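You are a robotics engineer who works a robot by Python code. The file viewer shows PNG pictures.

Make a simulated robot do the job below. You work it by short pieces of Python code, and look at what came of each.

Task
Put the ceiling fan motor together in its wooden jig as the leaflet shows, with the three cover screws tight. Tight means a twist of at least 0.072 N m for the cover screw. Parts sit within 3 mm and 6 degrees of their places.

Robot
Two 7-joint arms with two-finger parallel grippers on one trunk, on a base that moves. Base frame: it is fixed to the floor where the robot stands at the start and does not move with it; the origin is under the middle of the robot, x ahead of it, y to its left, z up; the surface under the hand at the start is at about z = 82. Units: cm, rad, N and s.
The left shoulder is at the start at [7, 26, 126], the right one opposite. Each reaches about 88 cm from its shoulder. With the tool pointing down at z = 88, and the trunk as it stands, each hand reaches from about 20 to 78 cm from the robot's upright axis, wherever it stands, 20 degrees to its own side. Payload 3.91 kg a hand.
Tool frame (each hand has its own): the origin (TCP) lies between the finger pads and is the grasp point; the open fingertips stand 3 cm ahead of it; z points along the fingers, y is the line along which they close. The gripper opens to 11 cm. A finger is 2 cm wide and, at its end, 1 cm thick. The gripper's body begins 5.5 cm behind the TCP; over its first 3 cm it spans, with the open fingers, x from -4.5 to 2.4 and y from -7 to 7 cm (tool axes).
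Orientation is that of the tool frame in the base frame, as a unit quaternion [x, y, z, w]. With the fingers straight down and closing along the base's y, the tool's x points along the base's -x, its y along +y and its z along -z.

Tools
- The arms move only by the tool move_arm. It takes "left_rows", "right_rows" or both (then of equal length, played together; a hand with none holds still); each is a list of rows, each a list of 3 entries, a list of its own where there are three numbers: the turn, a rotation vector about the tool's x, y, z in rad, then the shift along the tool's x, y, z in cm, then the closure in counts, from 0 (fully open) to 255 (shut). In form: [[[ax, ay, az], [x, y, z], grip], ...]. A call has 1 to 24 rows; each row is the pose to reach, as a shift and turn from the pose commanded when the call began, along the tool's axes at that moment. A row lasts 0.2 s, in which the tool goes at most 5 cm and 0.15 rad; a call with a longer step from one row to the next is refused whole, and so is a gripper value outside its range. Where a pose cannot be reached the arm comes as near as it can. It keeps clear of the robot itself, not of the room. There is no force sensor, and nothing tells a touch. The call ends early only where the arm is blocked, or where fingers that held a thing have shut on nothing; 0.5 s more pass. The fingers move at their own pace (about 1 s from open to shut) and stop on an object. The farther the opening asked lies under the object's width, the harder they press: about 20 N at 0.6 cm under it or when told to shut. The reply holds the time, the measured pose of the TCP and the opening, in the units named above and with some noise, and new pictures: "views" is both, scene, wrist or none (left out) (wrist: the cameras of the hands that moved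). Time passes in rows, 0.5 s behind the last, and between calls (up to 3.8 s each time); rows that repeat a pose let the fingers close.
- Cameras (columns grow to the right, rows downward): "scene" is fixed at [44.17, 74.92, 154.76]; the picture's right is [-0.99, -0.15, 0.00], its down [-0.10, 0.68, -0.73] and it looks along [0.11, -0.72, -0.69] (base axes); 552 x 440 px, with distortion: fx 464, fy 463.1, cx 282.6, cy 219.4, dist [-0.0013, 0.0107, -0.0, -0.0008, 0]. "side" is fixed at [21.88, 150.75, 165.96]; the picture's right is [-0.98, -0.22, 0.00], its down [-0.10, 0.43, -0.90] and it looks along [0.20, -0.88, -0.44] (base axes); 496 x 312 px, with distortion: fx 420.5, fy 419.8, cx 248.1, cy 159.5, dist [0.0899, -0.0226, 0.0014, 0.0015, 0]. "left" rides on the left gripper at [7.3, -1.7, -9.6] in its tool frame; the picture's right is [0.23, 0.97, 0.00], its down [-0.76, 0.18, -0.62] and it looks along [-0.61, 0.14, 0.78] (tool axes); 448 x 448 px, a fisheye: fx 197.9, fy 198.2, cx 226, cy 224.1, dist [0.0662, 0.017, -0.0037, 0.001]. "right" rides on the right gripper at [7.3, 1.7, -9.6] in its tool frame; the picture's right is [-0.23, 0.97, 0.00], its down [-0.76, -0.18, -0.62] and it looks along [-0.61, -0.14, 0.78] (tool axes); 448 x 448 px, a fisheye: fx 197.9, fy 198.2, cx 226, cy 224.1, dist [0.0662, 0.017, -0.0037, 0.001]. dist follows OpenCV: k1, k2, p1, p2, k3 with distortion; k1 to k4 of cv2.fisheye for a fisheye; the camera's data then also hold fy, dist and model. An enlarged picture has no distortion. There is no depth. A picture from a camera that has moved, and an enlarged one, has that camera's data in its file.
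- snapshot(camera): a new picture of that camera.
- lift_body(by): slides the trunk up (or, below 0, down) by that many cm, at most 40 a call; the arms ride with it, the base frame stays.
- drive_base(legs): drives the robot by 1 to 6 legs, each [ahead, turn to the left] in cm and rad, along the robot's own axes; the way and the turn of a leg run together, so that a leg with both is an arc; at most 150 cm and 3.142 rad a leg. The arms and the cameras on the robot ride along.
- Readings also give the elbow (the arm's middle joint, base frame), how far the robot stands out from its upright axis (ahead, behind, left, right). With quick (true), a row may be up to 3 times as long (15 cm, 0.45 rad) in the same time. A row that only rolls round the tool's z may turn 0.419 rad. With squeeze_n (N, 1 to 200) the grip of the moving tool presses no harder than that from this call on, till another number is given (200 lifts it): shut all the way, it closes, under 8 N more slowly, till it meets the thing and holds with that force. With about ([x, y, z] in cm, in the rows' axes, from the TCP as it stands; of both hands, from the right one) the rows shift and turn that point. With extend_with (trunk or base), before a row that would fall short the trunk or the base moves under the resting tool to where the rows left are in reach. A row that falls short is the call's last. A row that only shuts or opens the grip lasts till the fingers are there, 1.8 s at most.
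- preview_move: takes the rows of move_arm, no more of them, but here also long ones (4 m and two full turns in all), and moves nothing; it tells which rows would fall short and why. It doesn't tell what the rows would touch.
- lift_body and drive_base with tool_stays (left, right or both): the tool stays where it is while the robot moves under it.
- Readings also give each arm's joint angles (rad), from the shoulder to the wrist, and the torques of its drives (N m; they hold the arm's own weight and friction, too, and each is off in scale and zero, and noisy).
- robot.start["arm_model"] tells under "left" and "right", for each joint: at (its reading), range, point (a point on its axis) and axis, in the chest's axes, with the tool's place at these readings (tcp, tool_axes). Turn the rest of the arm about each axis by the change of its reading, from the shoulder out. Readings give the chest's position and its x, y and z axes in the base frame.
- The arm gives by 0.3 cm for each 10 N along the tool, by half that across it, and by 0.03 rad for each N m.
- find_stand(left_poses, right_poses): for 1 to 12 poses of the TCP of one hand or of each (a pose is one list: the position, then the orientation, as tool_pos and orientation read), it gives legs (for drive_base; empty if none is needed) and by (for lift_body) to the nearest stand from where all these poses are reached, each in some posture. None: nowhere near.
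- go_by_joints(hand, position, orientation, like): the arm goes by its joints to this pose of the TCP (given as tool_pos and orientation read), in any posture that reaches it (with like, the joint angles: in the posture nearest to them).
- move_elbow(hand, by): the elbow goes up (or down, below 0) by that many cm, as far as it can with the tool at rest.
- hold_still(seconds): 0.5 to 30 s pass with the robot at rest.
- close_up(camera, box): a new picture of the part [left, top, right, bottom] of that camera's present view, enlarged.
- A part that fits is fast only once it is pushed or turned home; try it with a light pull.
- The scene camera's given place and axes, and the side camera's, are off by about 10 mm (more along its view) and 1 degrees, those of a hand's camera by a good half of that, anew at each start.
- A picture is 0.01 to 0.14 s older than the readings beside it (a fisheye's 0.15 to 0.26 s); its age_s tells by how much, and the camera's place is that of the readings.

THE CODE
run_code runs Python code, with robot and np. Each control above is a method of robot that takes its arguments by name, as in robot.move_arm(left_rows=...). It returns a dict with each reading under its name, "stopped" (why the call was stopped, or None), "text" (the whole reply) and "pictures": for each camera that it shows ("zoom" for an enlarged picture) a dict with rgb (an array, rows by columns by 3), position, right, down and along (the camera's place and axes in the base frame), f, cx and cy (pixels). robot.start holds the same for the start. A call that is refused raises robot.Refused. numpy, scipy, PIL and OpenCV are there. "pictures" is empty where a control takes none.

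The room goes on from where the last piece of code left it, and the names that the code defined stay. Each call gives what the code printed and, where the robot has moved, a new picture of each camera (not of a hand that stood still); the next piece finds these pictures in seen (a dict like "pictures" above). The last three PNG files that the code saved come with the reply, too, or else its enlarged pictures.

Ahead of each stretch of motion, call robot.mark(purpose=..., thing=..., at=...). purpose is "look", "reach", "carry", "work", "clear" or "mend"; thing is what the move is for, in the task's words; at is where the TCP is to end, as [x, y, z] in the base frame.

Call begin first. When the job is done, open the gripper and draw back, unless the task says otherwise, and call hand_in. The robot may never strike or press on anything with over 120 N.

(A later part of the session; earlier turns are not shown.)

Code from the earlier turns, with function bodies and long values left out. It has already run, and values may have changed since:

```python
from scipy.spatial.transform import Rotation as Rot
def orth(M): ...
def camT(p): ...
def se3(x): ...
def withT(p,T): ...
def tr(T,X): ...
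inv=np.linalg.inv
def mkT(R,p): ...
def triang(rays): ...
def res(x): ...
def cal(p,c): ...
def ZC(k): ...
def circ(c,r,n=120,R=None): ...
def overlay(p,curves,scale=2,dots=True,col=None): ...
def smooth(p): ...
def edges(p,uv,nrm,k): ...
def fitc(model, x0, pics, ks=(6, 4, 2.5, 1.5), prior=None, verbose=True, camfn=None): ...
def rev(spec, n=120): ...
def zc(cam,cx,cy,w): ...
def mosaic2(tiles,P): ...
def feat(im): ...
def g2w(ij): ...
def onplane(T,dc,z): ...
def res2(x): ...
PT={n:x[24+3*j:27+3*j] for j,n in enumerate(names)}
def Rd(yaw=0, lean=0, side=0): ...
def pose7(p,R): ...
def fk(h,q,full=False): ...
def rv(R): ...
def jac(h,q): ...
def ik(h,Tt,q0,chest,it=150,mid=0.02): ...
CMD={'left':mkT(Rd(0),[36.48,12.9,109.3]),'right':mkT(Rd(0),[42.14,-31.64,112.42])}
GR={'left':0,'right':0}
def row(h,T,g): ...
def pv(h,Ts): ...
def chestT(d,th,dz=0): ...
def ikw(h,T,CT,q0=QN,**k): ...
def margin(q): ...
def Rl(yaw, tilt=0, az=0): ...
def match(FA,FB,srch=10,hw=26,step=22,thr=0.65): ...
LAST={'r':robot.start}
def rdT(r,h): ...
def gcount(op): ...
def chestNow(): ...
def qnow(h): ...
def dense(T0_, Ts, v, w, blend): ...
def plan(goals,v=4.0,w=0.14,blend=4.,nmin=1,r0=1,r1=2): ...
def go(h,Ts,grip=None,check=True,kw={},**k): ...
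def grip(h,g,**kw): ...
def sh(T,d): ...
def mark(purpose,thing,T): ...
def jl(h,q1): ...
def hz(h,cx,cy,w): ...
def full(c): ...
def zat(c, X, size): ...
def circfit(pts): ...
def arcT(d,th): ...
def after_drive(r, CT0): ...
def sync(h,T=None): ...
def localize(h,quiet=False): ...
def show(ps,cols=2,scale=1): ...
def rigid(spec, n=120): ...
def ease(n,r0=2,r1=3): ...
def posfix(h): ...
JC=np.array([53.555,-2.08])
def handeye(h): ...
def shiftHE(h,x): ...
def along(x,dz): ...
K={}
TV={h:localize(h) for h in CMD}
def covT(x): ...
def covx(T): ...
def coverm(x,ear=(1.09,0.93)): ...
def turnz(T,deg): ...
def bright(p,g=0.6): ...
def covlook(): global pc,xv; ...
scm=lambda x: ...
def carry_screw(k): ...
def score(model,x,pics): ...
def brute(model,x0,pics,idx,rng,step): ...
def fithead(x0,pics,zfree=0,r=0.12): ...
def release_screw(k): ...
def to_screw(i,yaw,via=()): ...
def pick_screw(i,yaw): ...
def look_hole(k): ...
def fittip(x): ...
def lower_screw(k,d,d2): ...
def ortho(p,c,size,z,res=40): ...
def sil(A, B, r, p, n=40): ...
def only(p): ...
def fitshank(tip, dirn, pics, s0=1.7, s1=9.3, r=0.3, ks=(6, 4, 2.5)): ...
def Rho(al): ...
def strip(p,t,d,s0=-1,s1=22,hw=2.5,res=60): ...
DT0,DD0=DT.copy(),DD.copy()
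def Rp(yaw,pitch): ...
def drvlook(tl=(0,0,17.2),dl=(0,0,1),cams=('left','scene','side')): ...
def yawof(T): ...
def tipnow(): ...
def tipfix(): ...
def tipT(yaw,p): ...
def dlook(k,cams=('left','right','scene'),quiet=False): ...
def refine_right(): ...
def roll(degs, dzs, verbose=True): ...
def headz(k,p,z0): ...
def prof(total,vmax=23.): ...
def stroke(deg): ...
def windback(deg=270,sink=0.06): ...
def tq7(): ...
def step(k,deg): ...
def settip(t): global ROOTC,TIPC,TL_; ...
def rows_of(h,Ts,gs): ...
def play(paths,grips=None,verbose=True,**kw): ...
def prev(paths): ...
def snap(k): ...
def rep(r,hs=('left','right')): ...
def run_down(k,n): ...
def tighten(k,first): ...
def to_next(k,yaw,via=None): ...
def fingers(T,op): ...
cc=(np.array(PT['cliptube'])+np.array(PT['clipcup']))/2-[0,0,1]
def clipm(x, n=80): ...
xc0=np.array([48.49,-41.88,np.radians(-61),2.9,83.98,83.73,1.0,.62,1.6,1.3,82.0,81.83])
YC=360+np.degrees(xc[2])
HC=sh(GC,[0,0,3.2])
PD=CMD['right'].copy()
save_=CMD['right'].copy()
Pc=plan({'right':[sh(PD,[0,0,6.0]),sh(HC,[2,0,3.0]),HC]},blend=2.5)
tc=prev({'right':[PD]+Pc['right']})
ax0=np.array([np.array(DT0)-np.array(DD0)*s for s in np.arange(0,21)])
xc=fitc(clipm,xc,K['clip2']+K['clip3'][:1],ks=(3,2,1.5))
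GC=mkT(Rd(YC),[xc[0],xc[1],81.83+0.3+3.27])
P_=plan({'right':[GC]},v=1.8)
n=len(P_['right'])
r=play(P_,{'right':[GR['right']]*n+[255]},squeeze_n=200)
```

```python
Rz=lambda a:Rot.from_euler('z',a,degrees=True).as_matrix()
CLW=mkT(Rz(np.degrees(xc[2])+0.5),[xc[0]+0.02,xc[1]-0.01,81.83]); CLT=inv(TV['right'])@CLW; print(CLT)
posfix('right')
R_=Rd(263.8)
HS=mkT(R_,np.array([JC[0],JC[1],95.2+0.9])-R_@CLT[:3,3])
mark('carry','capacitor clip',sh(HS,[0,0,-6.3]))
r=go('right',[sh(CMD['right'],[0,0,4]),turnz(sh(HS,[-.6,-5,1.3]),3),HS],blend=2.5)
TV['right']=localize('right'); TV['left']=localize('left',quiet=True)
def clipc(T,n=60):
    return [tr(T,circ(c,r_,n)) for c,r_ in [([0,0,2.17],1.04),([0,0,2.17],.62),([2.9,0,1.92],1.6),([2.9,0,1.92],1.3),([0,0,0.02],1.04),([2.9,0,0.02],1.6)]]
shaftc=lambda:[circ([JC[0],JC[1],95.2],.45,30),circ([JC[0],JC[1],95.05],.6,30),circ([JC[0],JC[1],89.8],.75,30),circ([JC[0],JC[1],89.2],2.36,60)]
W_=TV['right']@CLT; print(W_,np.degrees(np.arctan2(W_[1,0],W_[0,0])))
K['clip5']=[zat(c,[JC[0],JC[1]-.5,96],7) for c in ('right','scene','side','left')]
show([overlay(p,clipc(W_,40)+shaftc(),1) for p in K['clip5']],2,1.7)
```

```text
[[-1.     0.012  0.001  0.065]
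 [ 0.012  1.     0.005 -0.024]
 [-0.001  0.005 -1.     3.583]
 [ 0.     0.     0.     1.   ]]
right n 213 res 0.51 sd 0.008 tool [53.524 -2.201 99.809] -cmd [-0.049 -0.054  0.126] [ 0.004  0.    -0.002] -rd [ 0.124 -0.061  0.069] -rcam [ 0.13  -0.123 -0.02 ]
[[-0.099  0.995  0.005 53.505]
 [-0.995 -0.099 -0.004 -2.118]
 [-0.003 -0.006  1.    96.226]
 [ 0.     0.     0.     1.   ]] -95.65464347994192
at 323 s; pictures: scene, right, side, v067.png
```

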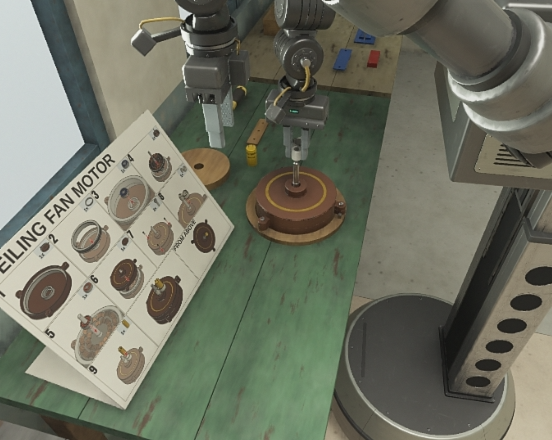

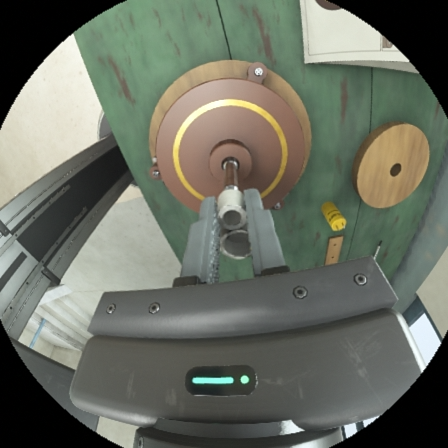

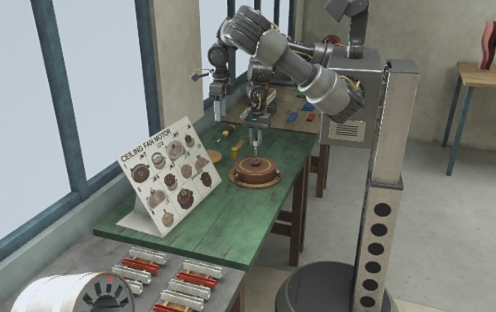

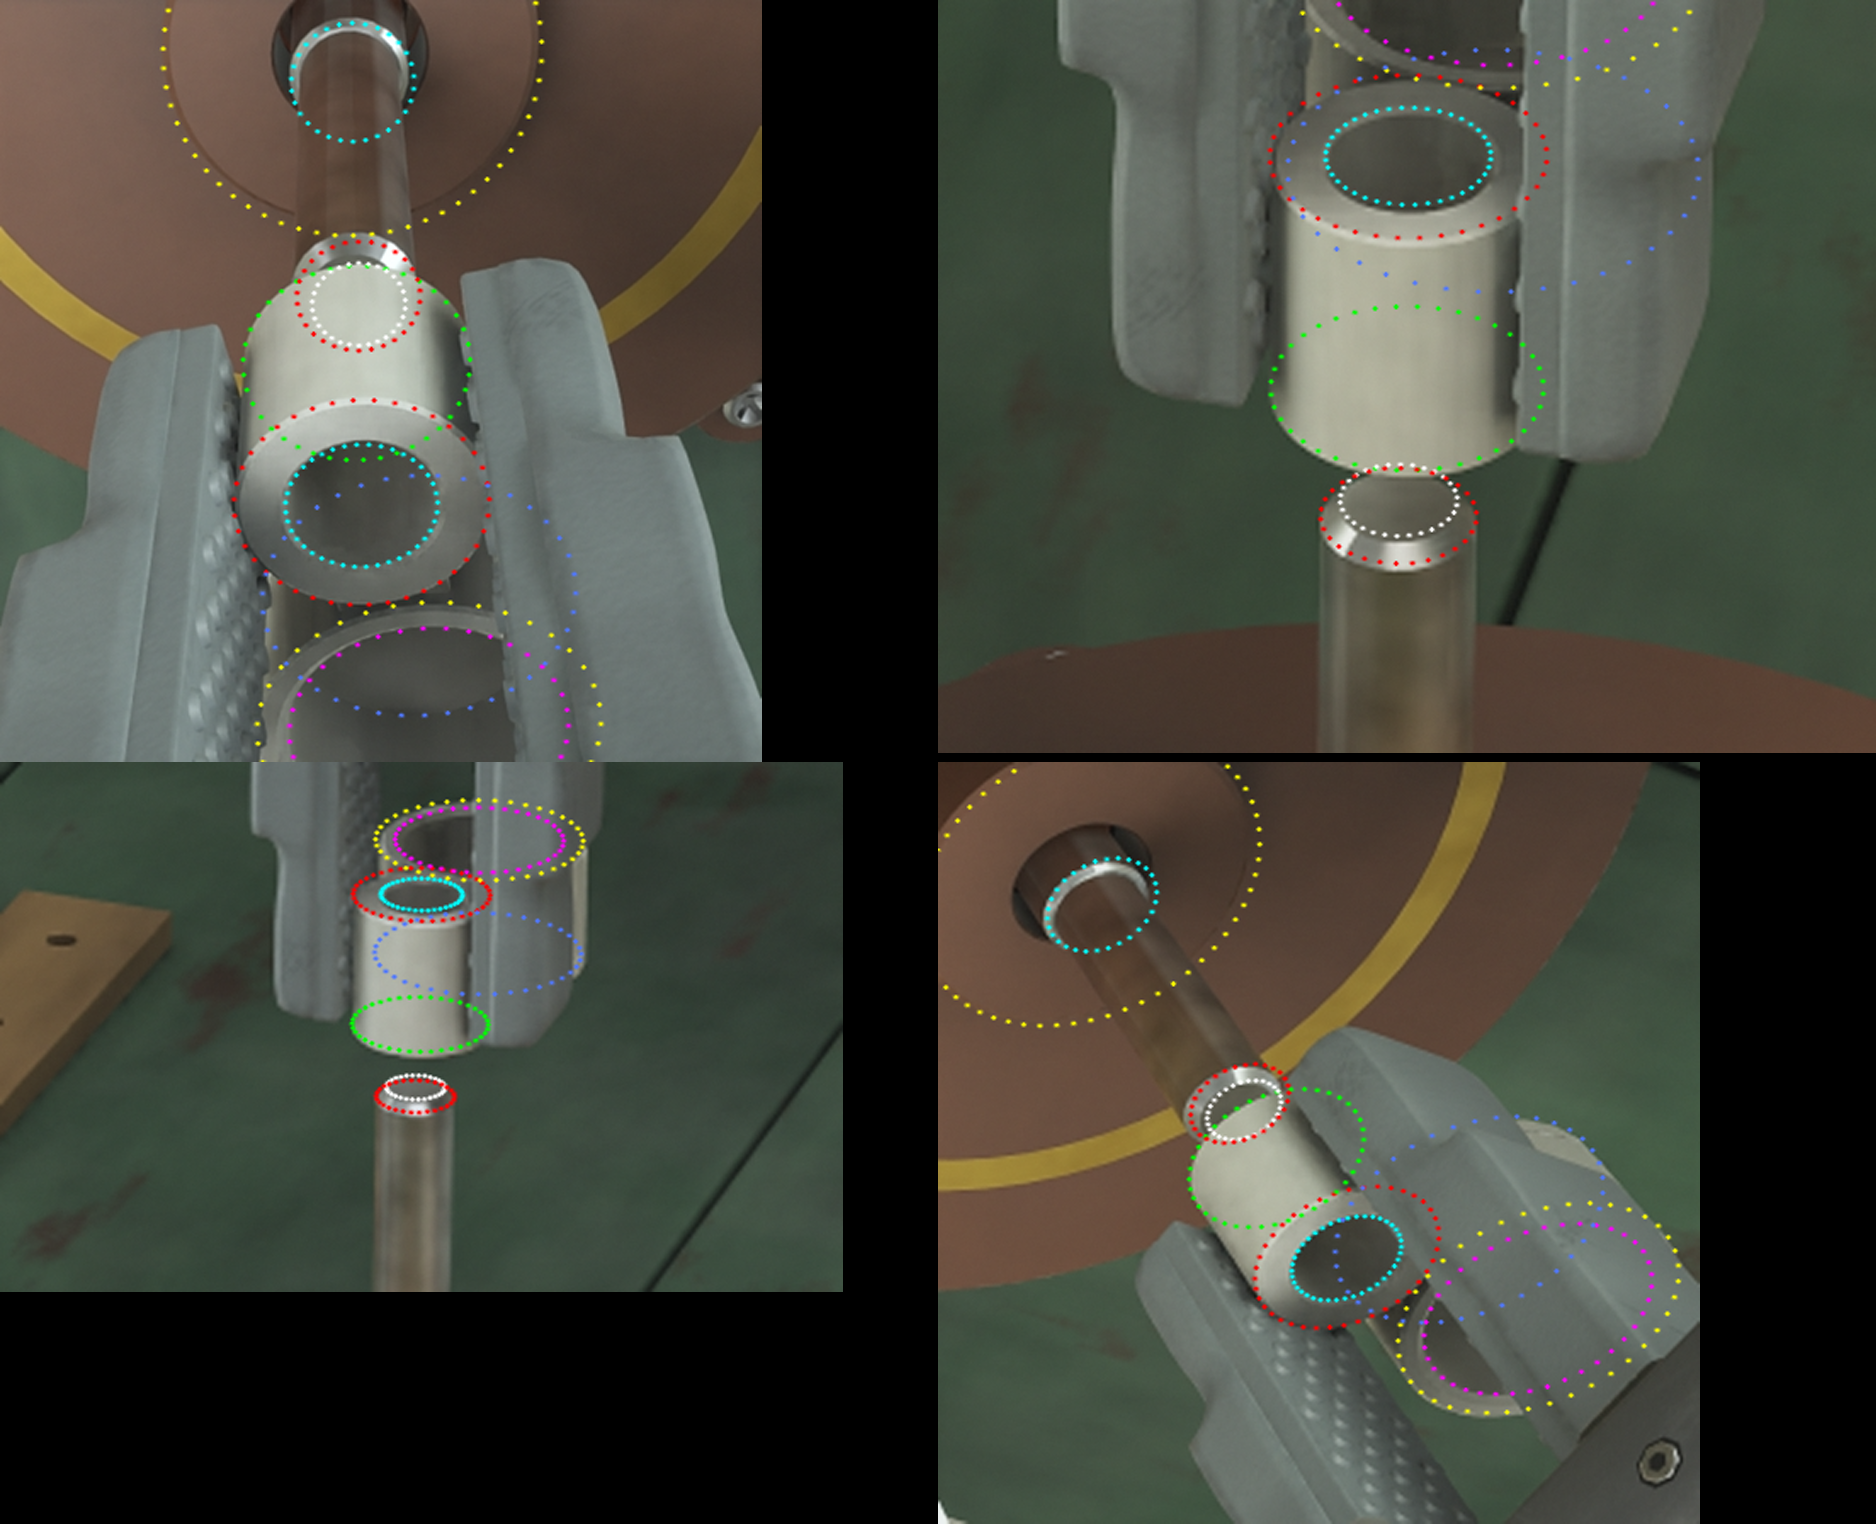

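```python
posfix('right')
d_=np.array([53.55,-2.04,0])-[W_[0,3],W_[1,3],0]
C0=sh(CMD['right'],d_); zb=W_[2,3]
atz=lambda z:sh(C0,[0,0,z-zb])
mark('work','capacitor clip',atz(89.8))
tq0=np.array(LAST['r']['right_joint torques'])
r=play({'right':[atz(z) for z in (95.75,95.3,94.9,94.4,93.6,92.6,91.6,90.8,90.25,89.9,89.8)]})
print(np.array(r['right_joint torques'])-tq0,r['right_opening'])
TV['right']=localize('right')
W_=TV['right']@CLT; print(W_,np.degrees(np.arctan2(W_[1,0],W_[0,0])))
K['clip6']=[zat(c,[JC[0],JC[1]-.5,91],7) for c in ('right','scene','side','left')]
show([overlay(p,clipc(W_,40)+shaftc(),1) for p in K['clip6']],2,1.7)
```

```text
[-1.47 -1.   -1.99  1.06 -0.55  0.05 -0.01] 2.01
right n 173 res 0.50 sd 0.007 tool [53.583 -2.093 93.494] -cmd [0.014 0.03  0.111] [ 0.006 -0.001 -0.003] -rd [-0.107 -0.073  0.034] -rcam [ 0.078 -0.103 -0.034]
[[-0.1    0.995  0.004 53.569]
 [-0.995 -0.1   -0.005 -2.005]
 [-0.005 -0.004  1.    89.911]
 [ 0.     0.     0.     1.   ]] -95.72836725500277
at 326 s; pictures: scene, right, side, v068.png
```

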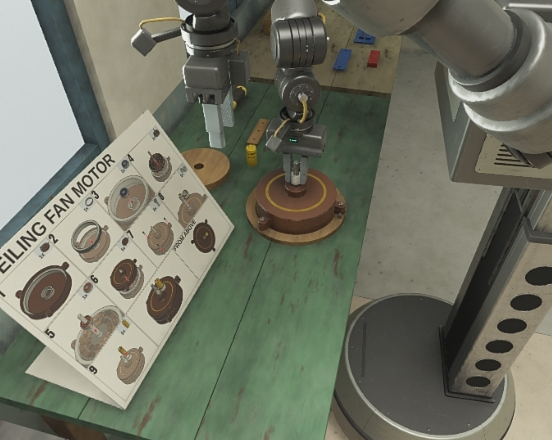

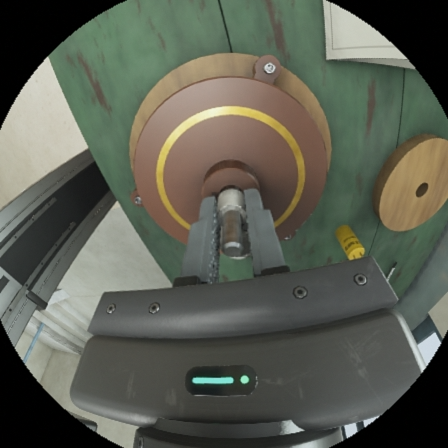

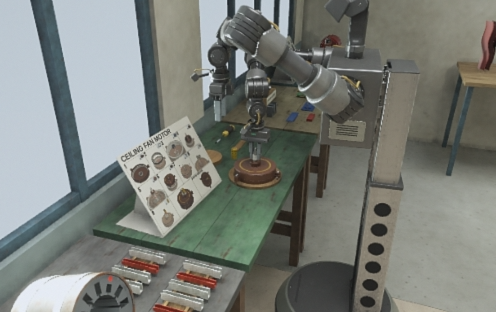

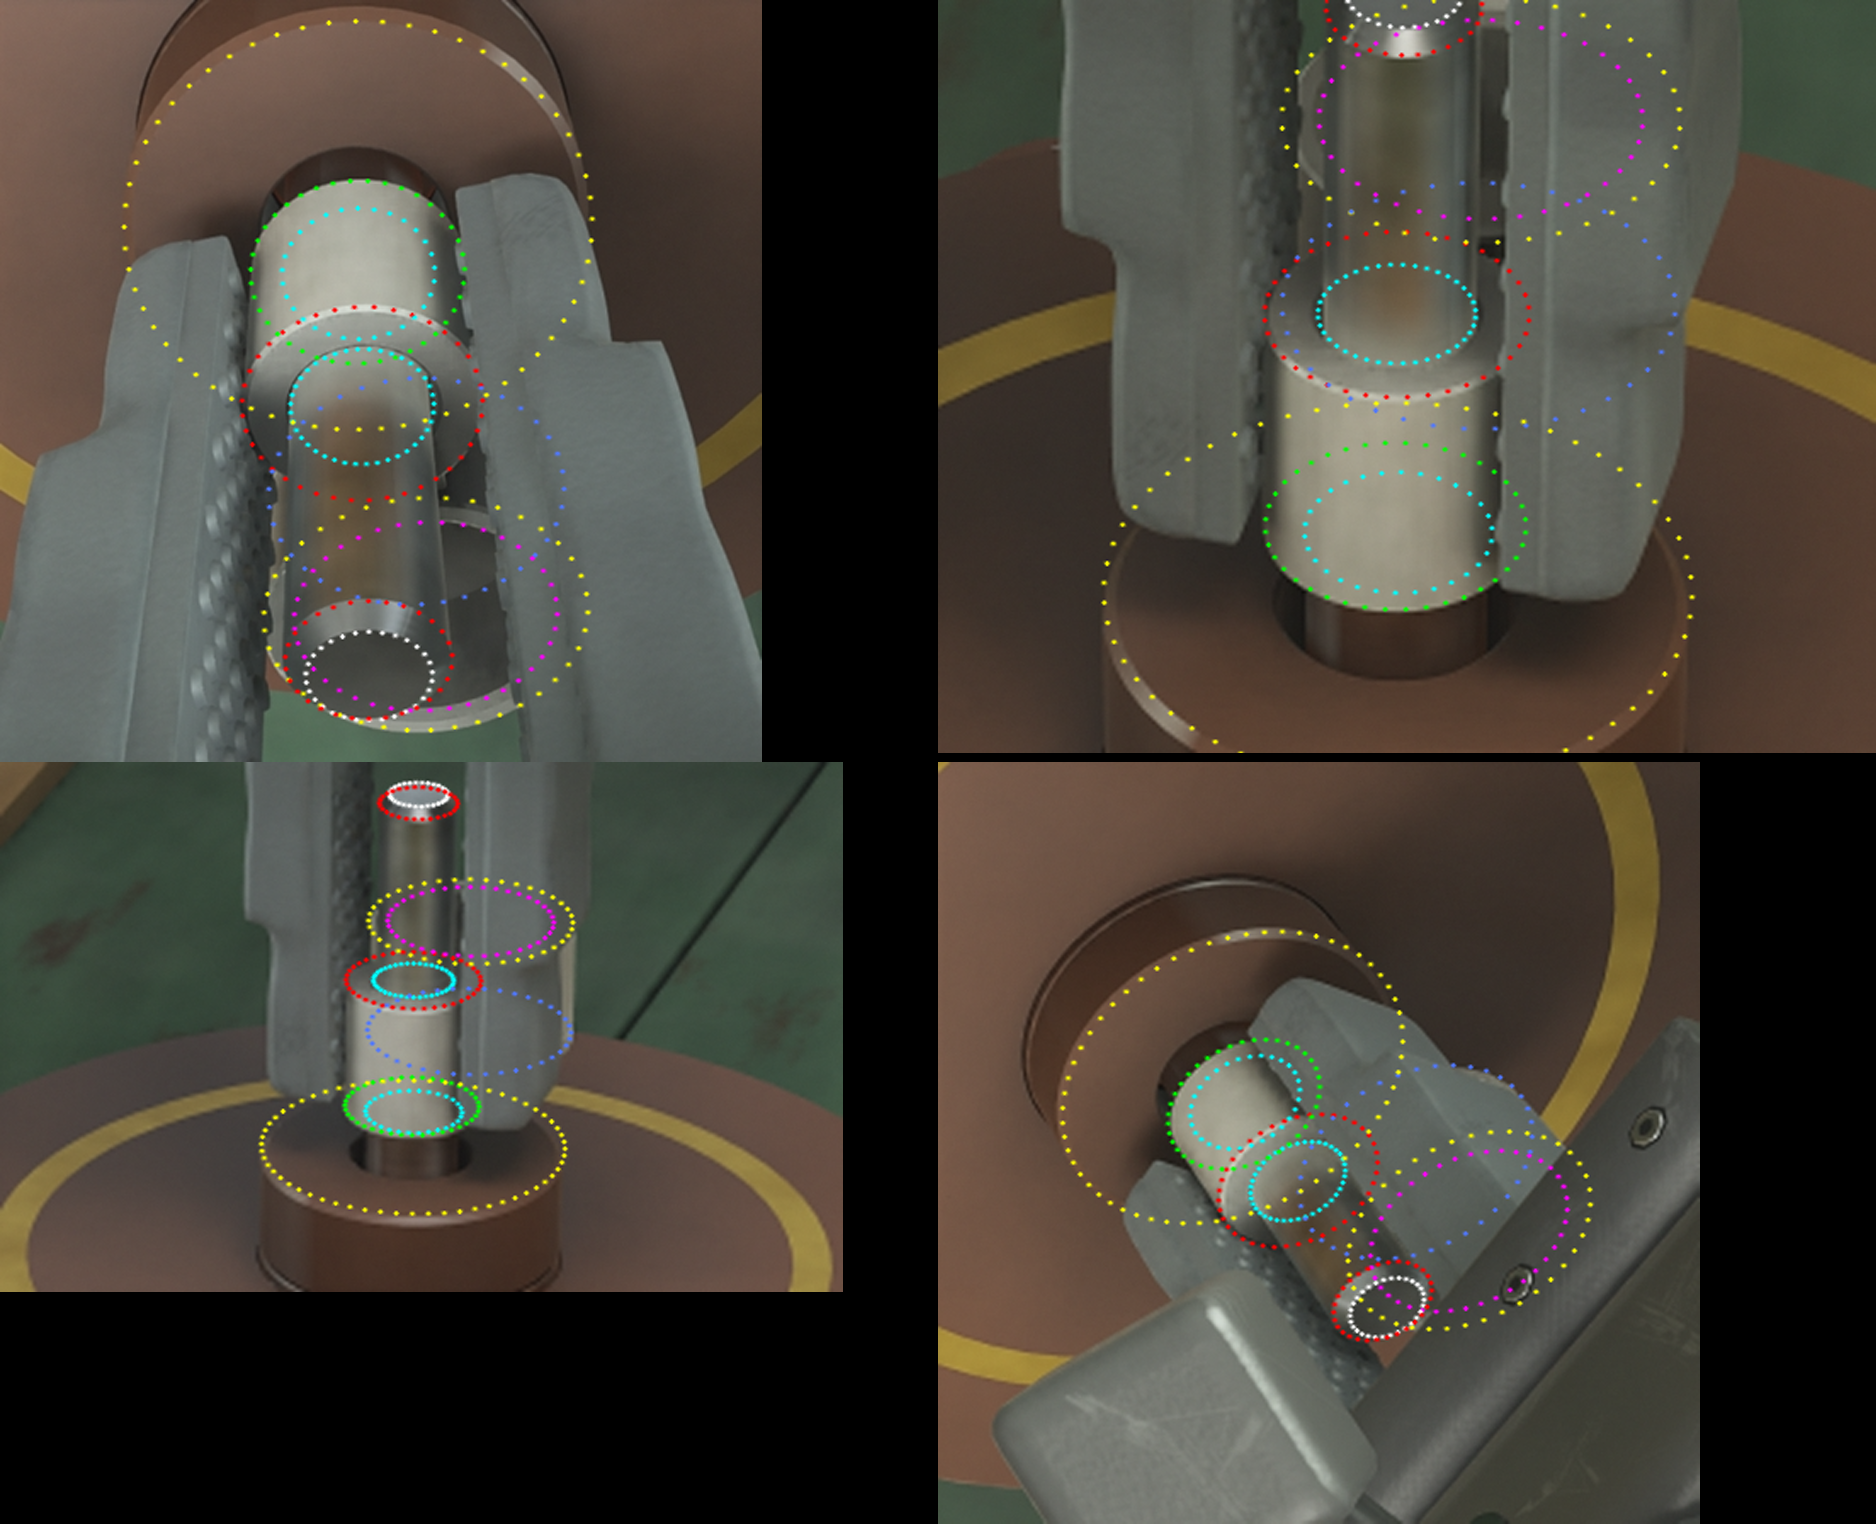

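```python
mark('work','capacitor clip',atz(89.15))
r=play({'right':[atz(z) for z in (89.5,89.25,89.15)]})
print(np.array(r['right_joint torques'])-tq0,r['right_opening'])
TV['right']=localize('right')
W_=TV['right']@CLT; print(W_[:3,3],np.degrees(np.arctan2(W_[1,0],W_[0,0])))
K['clip7']=[zat(c,[JC[0],JC[1]-.5,91],7) for c in ('right','scene','side','left')]
show([overlay(p,clipc(W_,40)+shaftc(),1) for p in K['clip7']],2,1.7)
```

```text
[-6.21 -2.34 -5.    1.18 -0.23  0.02  0.06] 2.02
right n 173 res 0.54 sd 0.007 tool [53.537 -2.044 93.436] -cmd [-0.032  0.079  0.703] [ 0.007 -0.005 -0.004] -rd [-0.093 -0.114  0.086] -rcam [ 0.001 -0.042 -0.01 ]
[53.537 -1.95  89.853] -95.7873350140665
at 326 s; pictures: scene, side, v069.png
```

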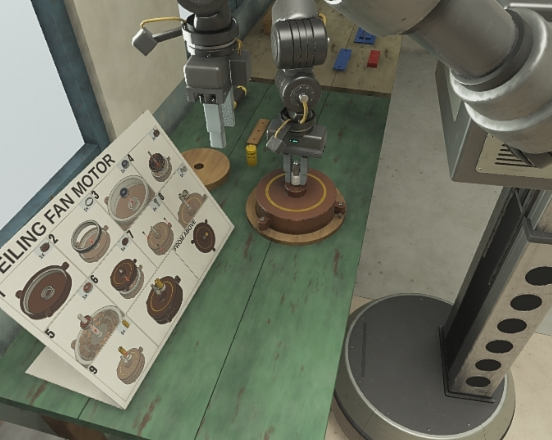

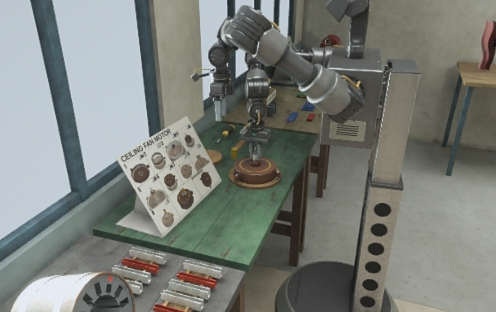

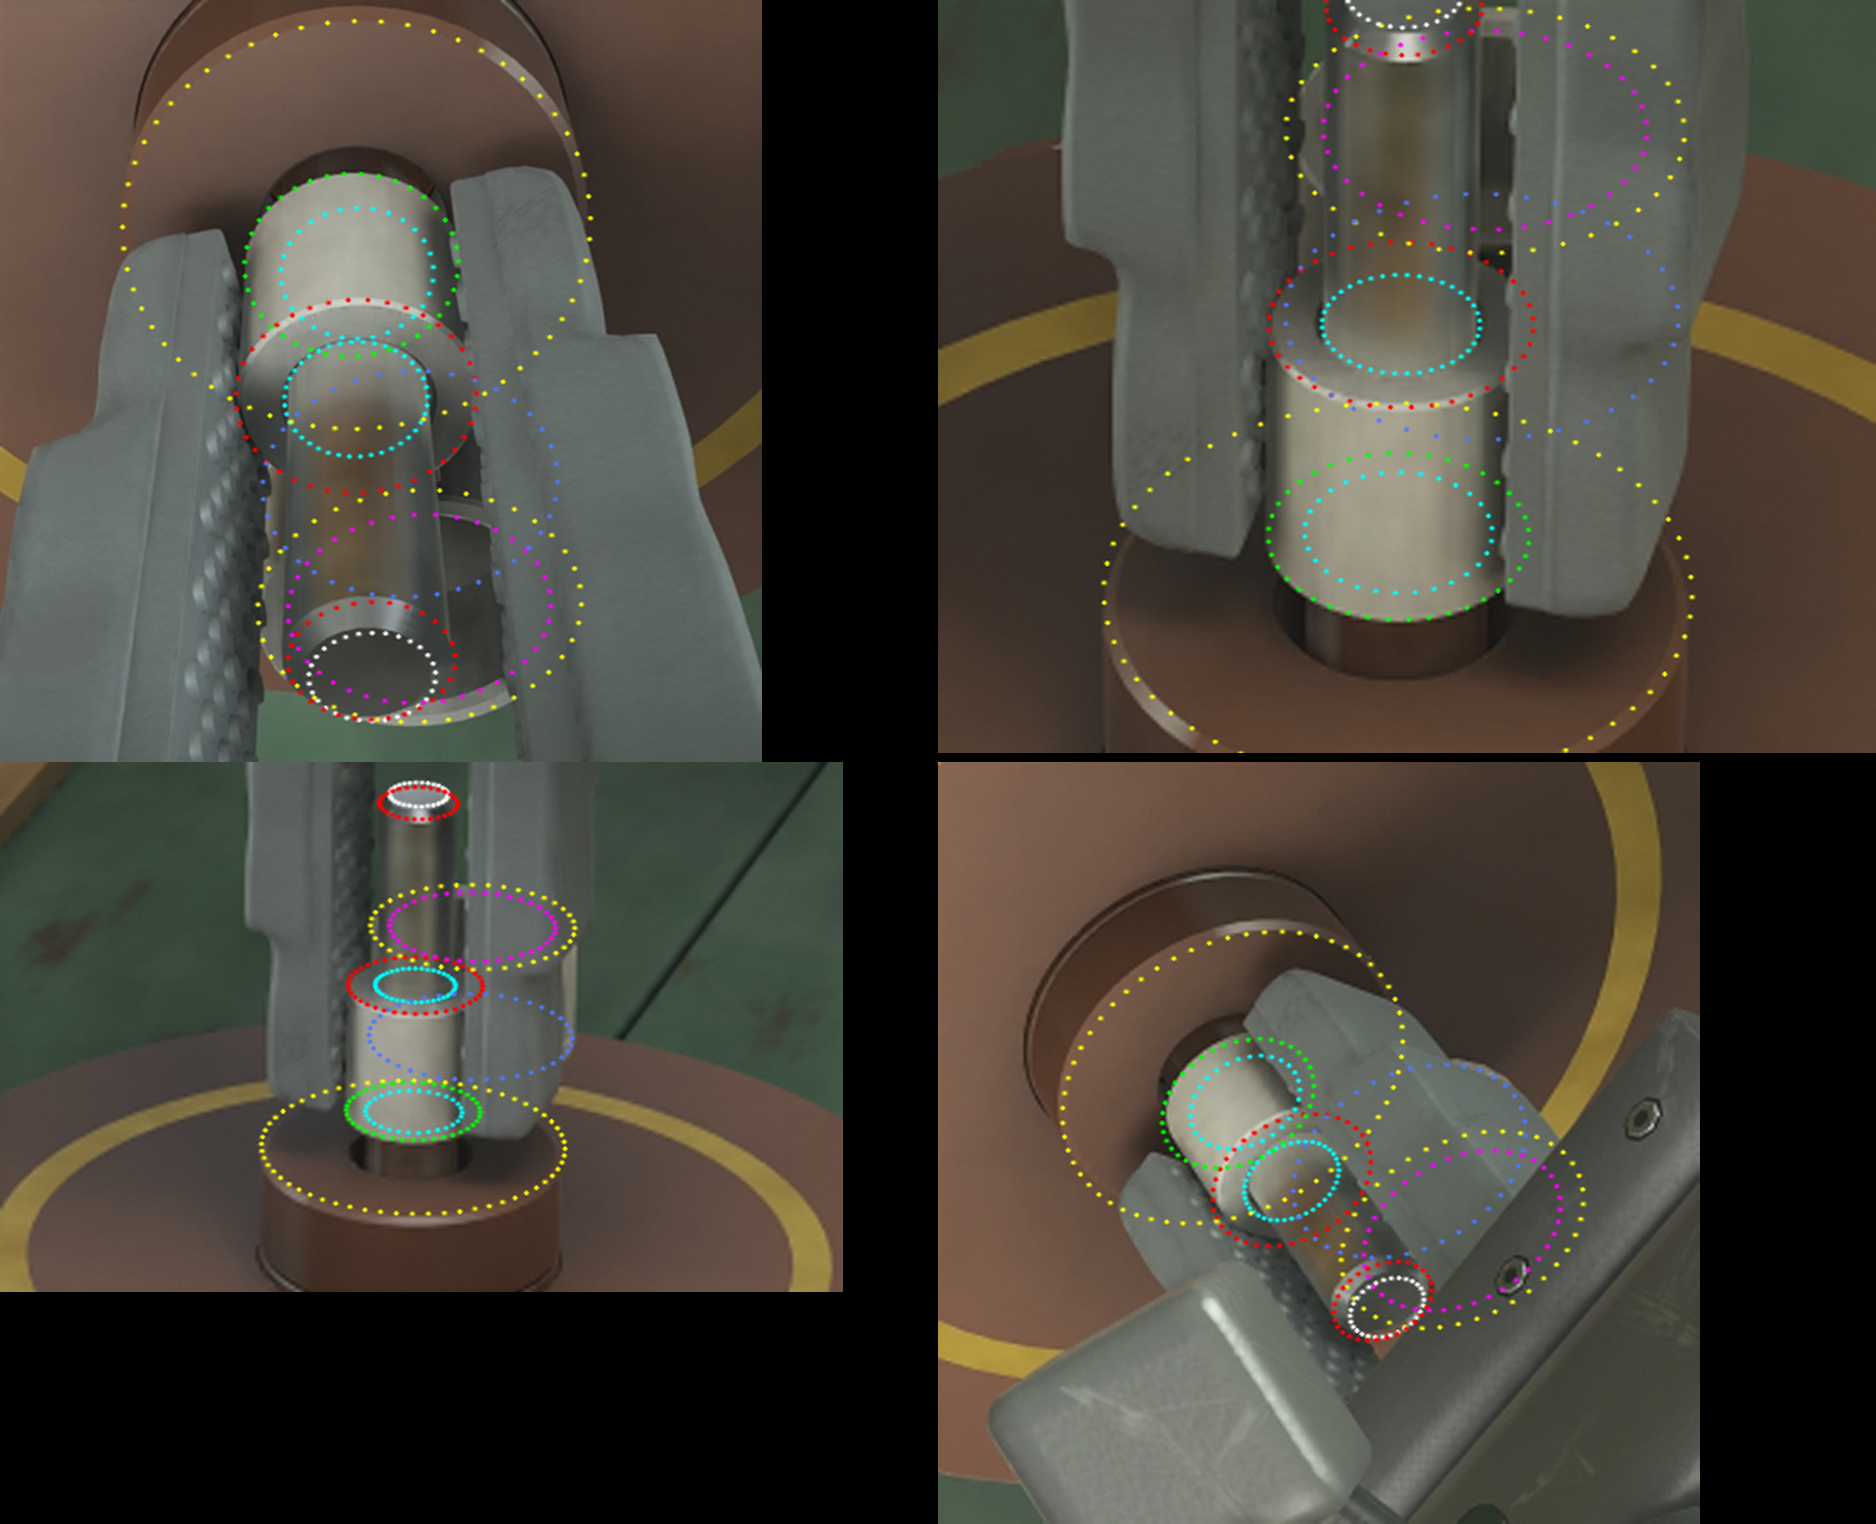

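```python
mark('work','capacitor clip',atz(90.1))
r=play({'right':[atz(z) for z in (89.7,90.05,90.1)]})
print(np.array(r['right_joint torques'])-tq0,r['right_opening'])
TV['right']=localize('right')
W_=TV['right']@CLT; print(W_[:3,3],np.degrees(np.arctan2(W_[1,0],W_[0,0])))
K['clip8']=[zat(c,[JC[0],JC[1]-.5,91],7) for c in ('right','scene','side')]
show([overlay(p,shaftc(),1) for p in K['clip7'][1:3]+K['clip8'][1:3]],2,1.7)
```

```text
[ 1.43 -0.63  0.19  1.32 -0.34  0.13  0.  ] 2.02
right n 168 res 0.45 sd 0.007 tool [53.582 -2.112 93.534] -cmd [ 0.014  0.011 -0.15 ] [ 0.003 -0.002 -0.004] -rd [-0.058 -0.062  0.064] -rcam [ 0.103 -0.089  0.   ]
[53.571 -2.033 89.95 ] -95.75412386627971
at 327 s; pictures: scene, side, v070.png
```

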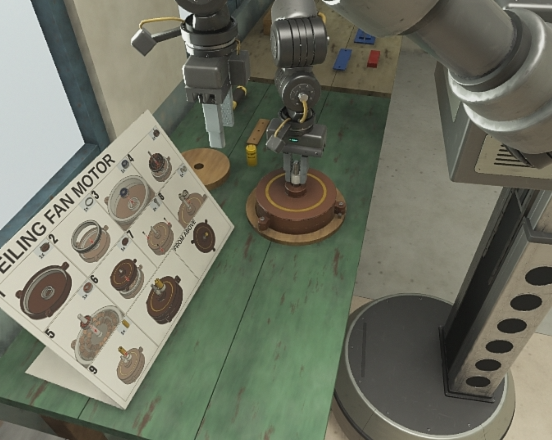

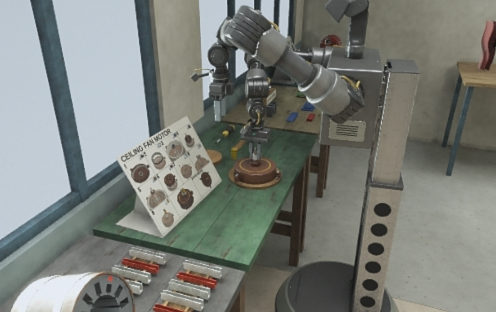

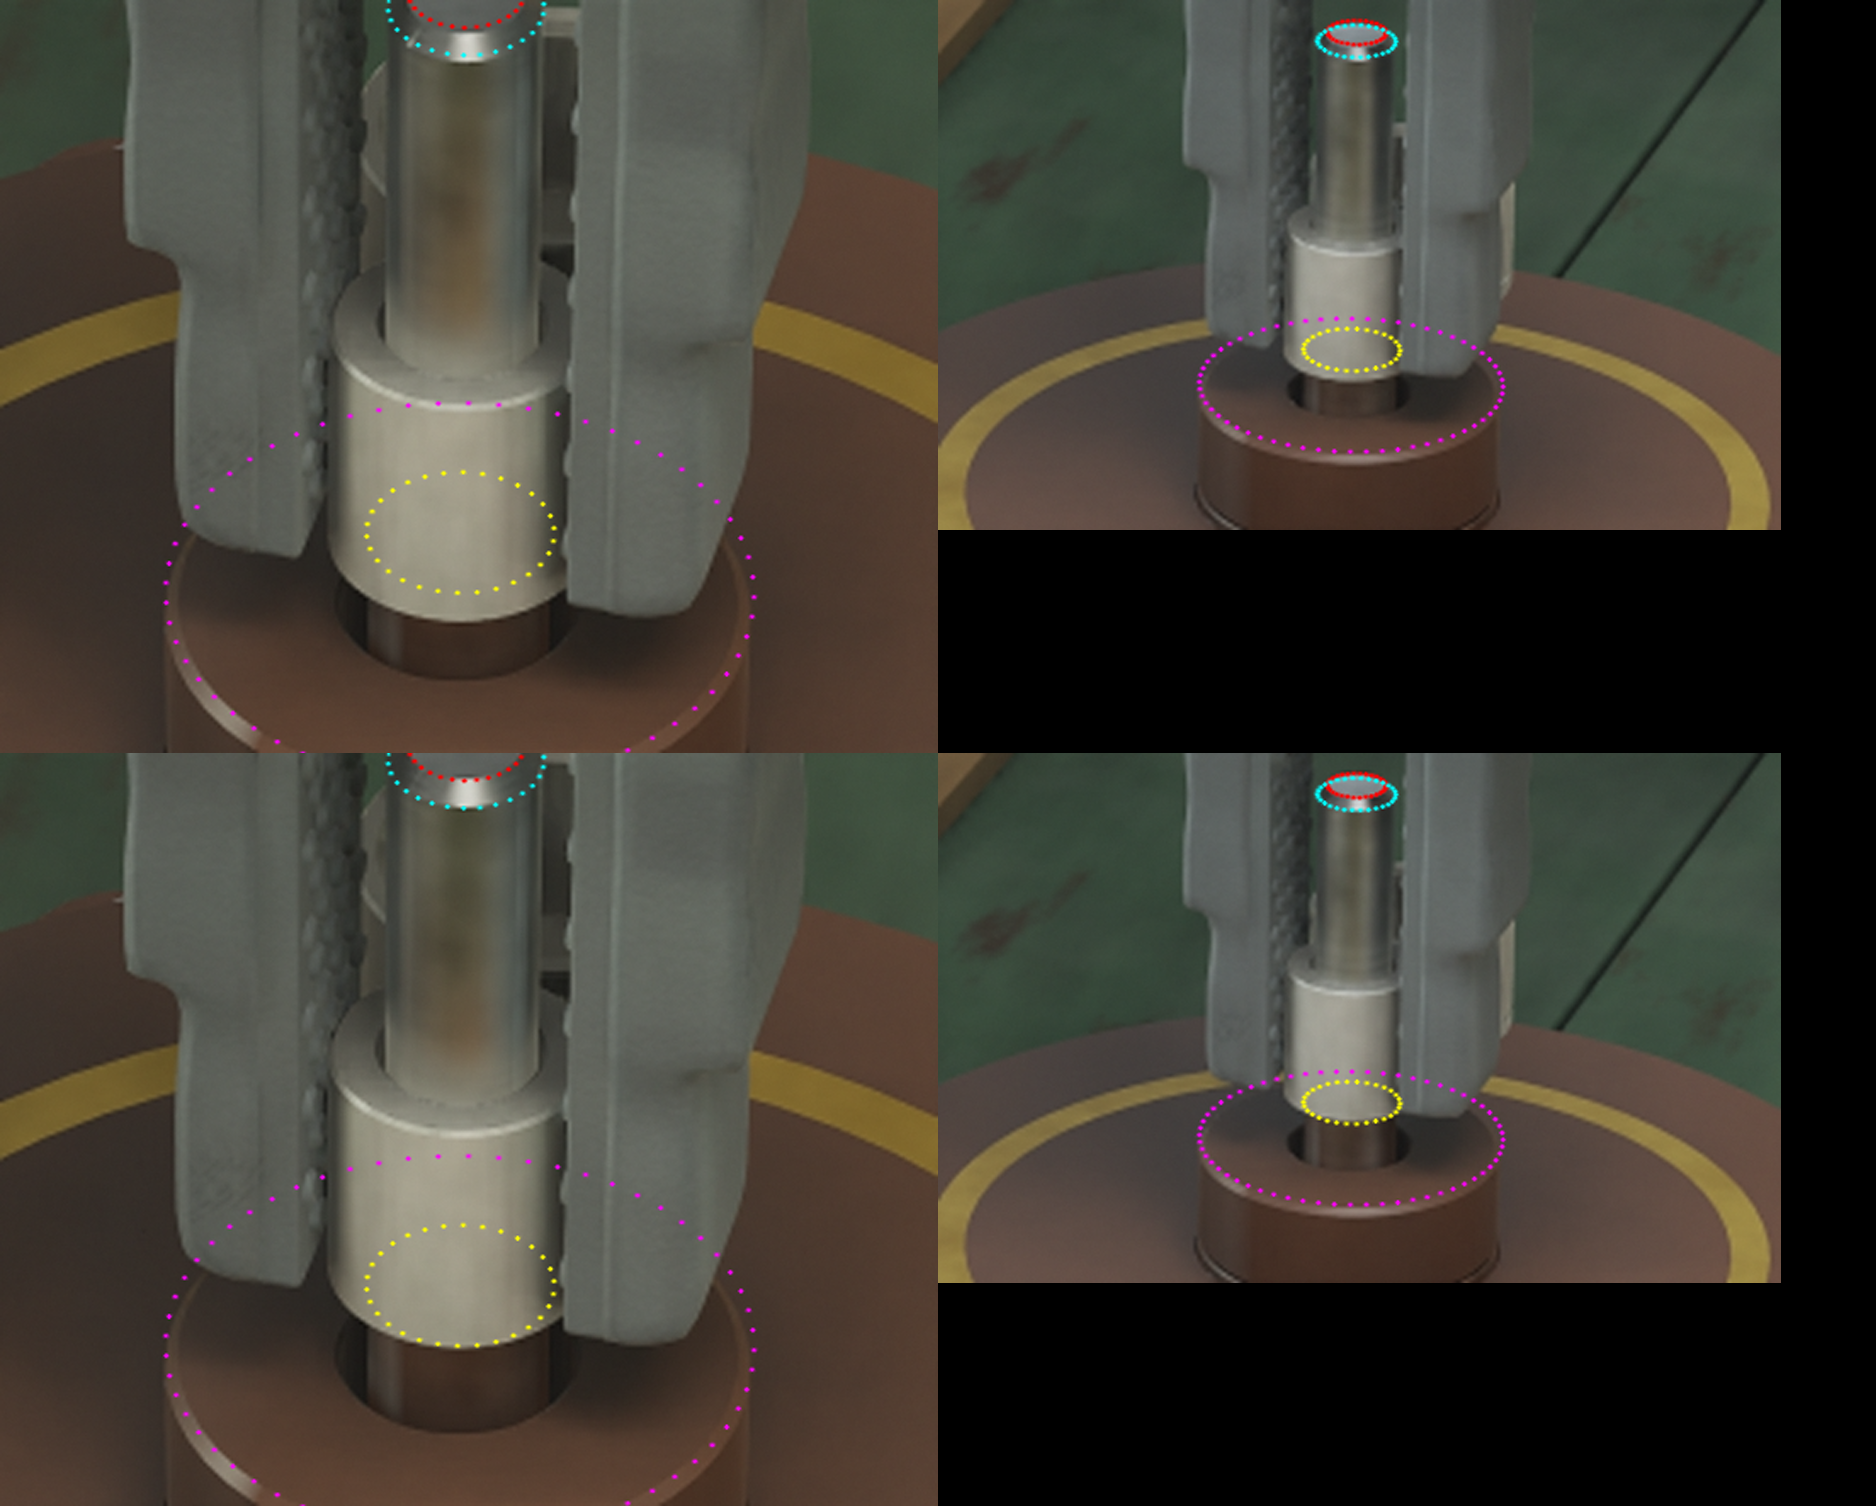

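```python
TV['right']=localize('right')
W_=TV['right']@CLT; print(W_[:3,3],np.degrees(np.arctan2(W_[1,0],W_[0,0])))
s_=robot.snapshot(camera='right'); print(s_['text'])
K['clip8']=[zat(c,[JC[0],JC[1]-.5,91],7) for c in ('right','scene','side')]
show([overlay(p,clipc(W_,40)+shaftc(),1) for p in K['clip8']]+[zat('side',[JC[0],JC[1],90],3)],2,1.7)
```

```text
right n 169 res 0.49 sd 0.007 tool [53.584 -2.111 93.533] -cmd [ 0.015  0.012 -0.15 ] [ 0.003 -0.001 -0.004] -rd [-0.056 -0.061  0.063] -rcam [ 0.105 -0.088 -0.001]
[53.572 -2.032 89.949] -95.75503948760146
taken
at 327 s; pictures: v071.png
```

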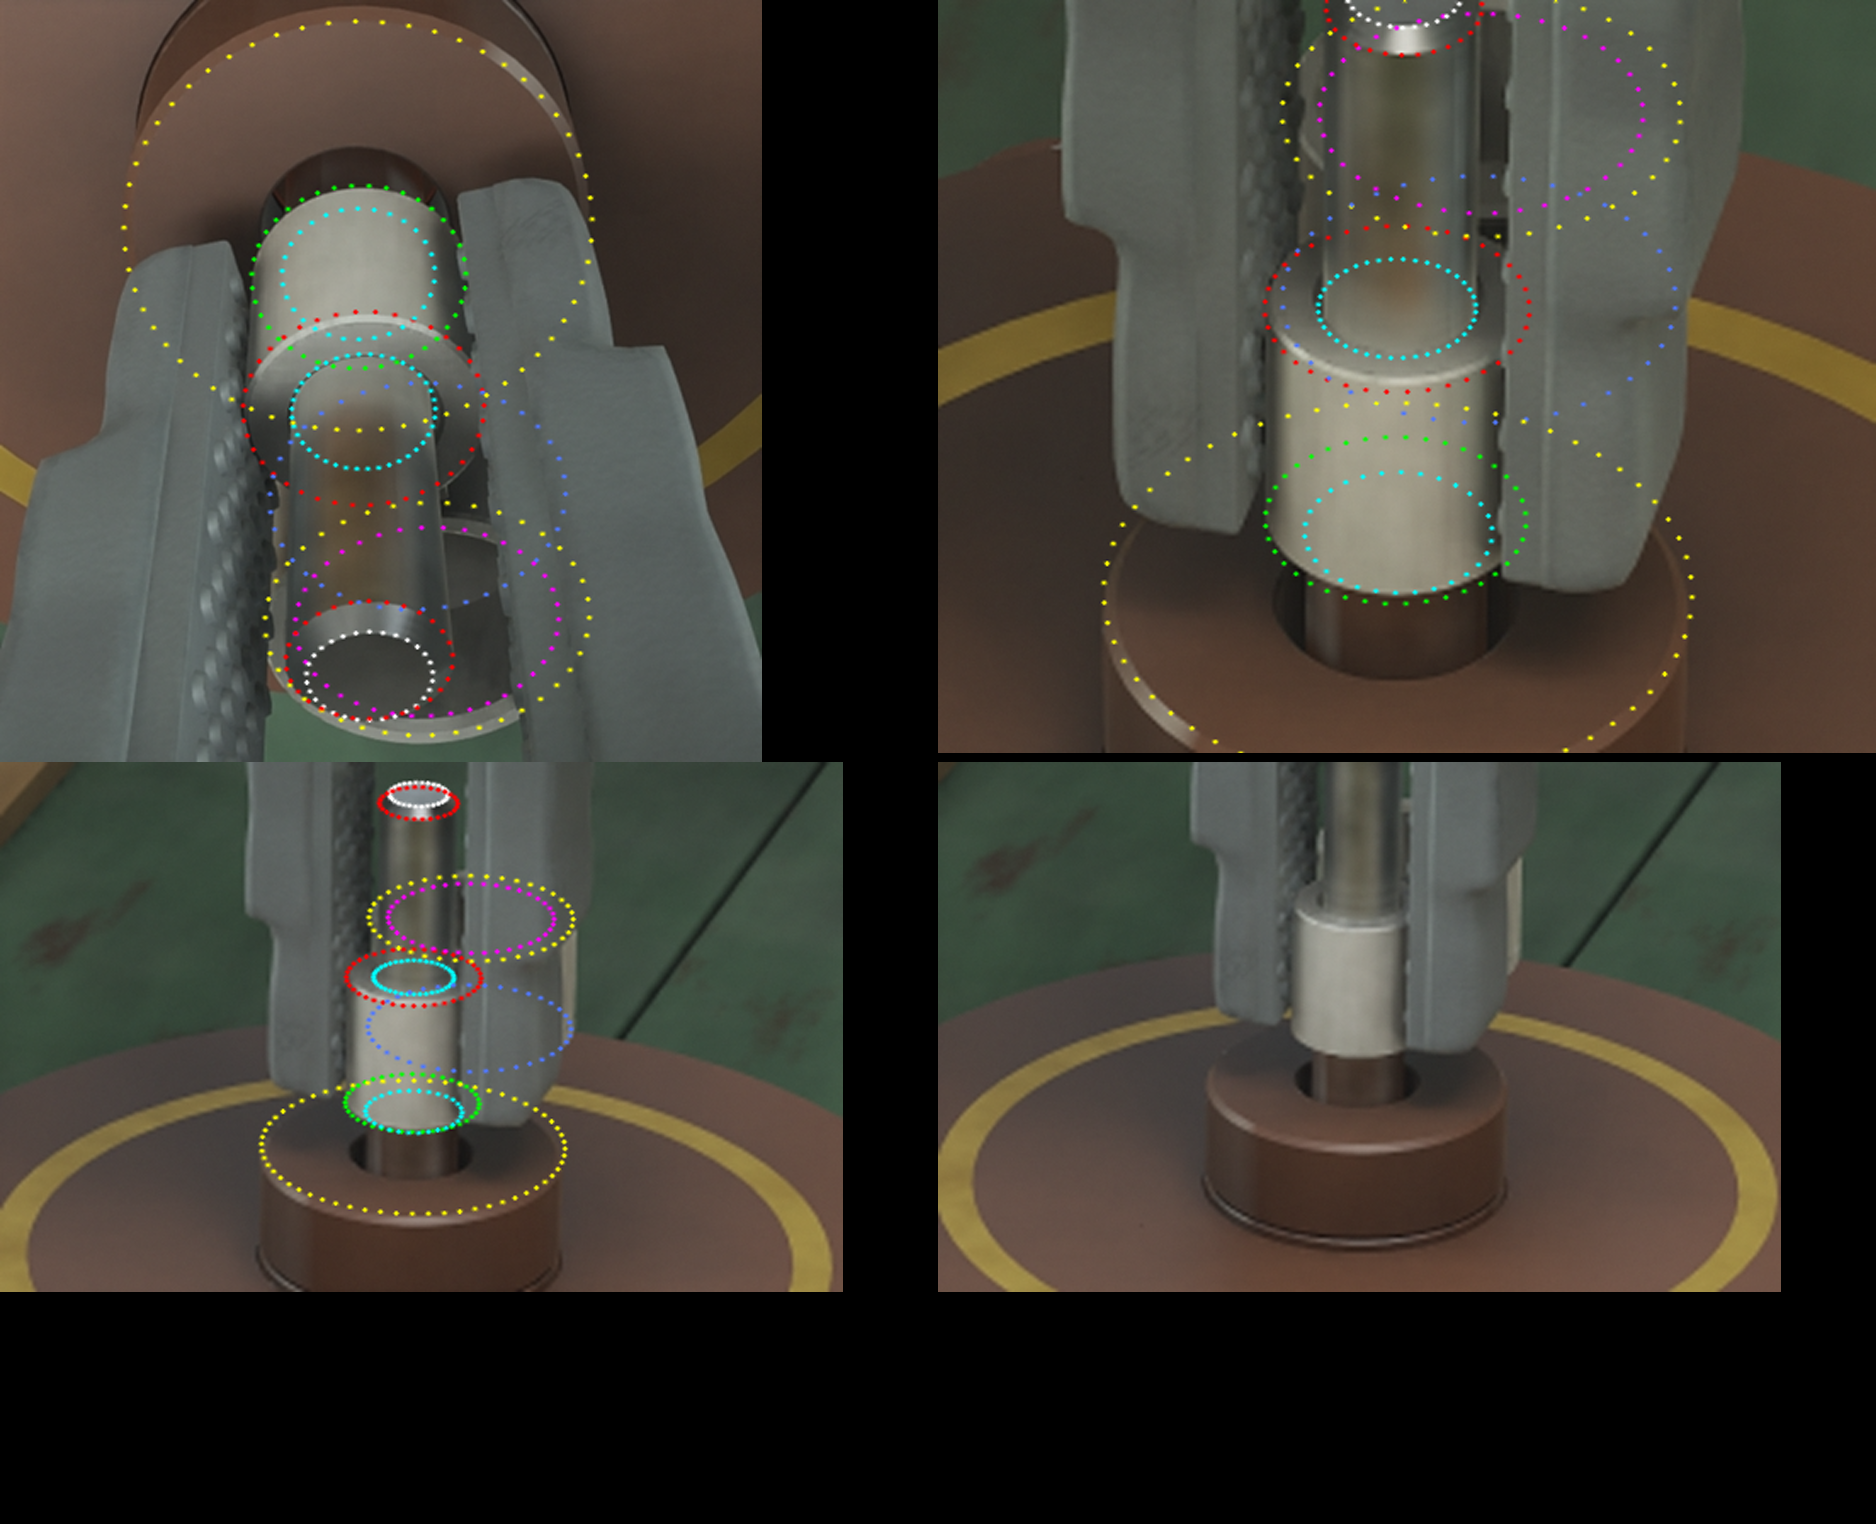

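```python
r=robot.hold_still(seconds=0.5); LAST['r']=r
print(np.array(r['right_joint torques'])-tq0,r['right_opening'])
TV['right']=localize('right')
W_=TV['right']@CLT; print(W_[:3,3],np.degrees(np.arctan2(W_[1,0],W_[0,0])))
K['clip9']=[zat(c,[JC[0],JC[1]-.5,91],7) for c in ('right','scene','side')]
def vert(p,c,w,z0,z1,res=150):
    d=p['position'][:2]-c[:2]; d/=np.linalg.norm(d); s=np.array([-d[1],d[0],0])
    b,a=np.meshgrid(np.arange(z1,z0,-1/res),np.arange(-w/2,w/2,1/res),indexing='ij')
    im=mosaic2([p],np.array([c[0],c[1],0])+a[...,None]*s+b[...,None]*np.array([0,0,1.])); return (255*(im/255.)**.6).astype(np.uint8)
J_=np.array(JC[:2])
show([vert(K[k][1],J_,3,88.3,93.3) for k in ('clip6','clip7','clip8','clip9')]+[vert(K[k][0],J_,3,88.3,93.3) for k in ('clip6','clip7','clip8','clip9')],4,1)
```

```text
[ 0.95 -0.88 -0.14  0.98 -0.47  0.03  0.04] 2.02
right n 171 res 0.54 sd 0.007 tool [53.581 -2.129 93.603] -cmd [ 0.012 -0.007 -0.08 ] [ 0.004 -0.001 -0.003] -rd [-0.069 -0.079  0.123] -rcam [ 0.091 -0.124  0.065]
[53.568 -2.047 90.02 ] -95.7374879456498
at 328 s; pictures: scene, side, v072.png
```

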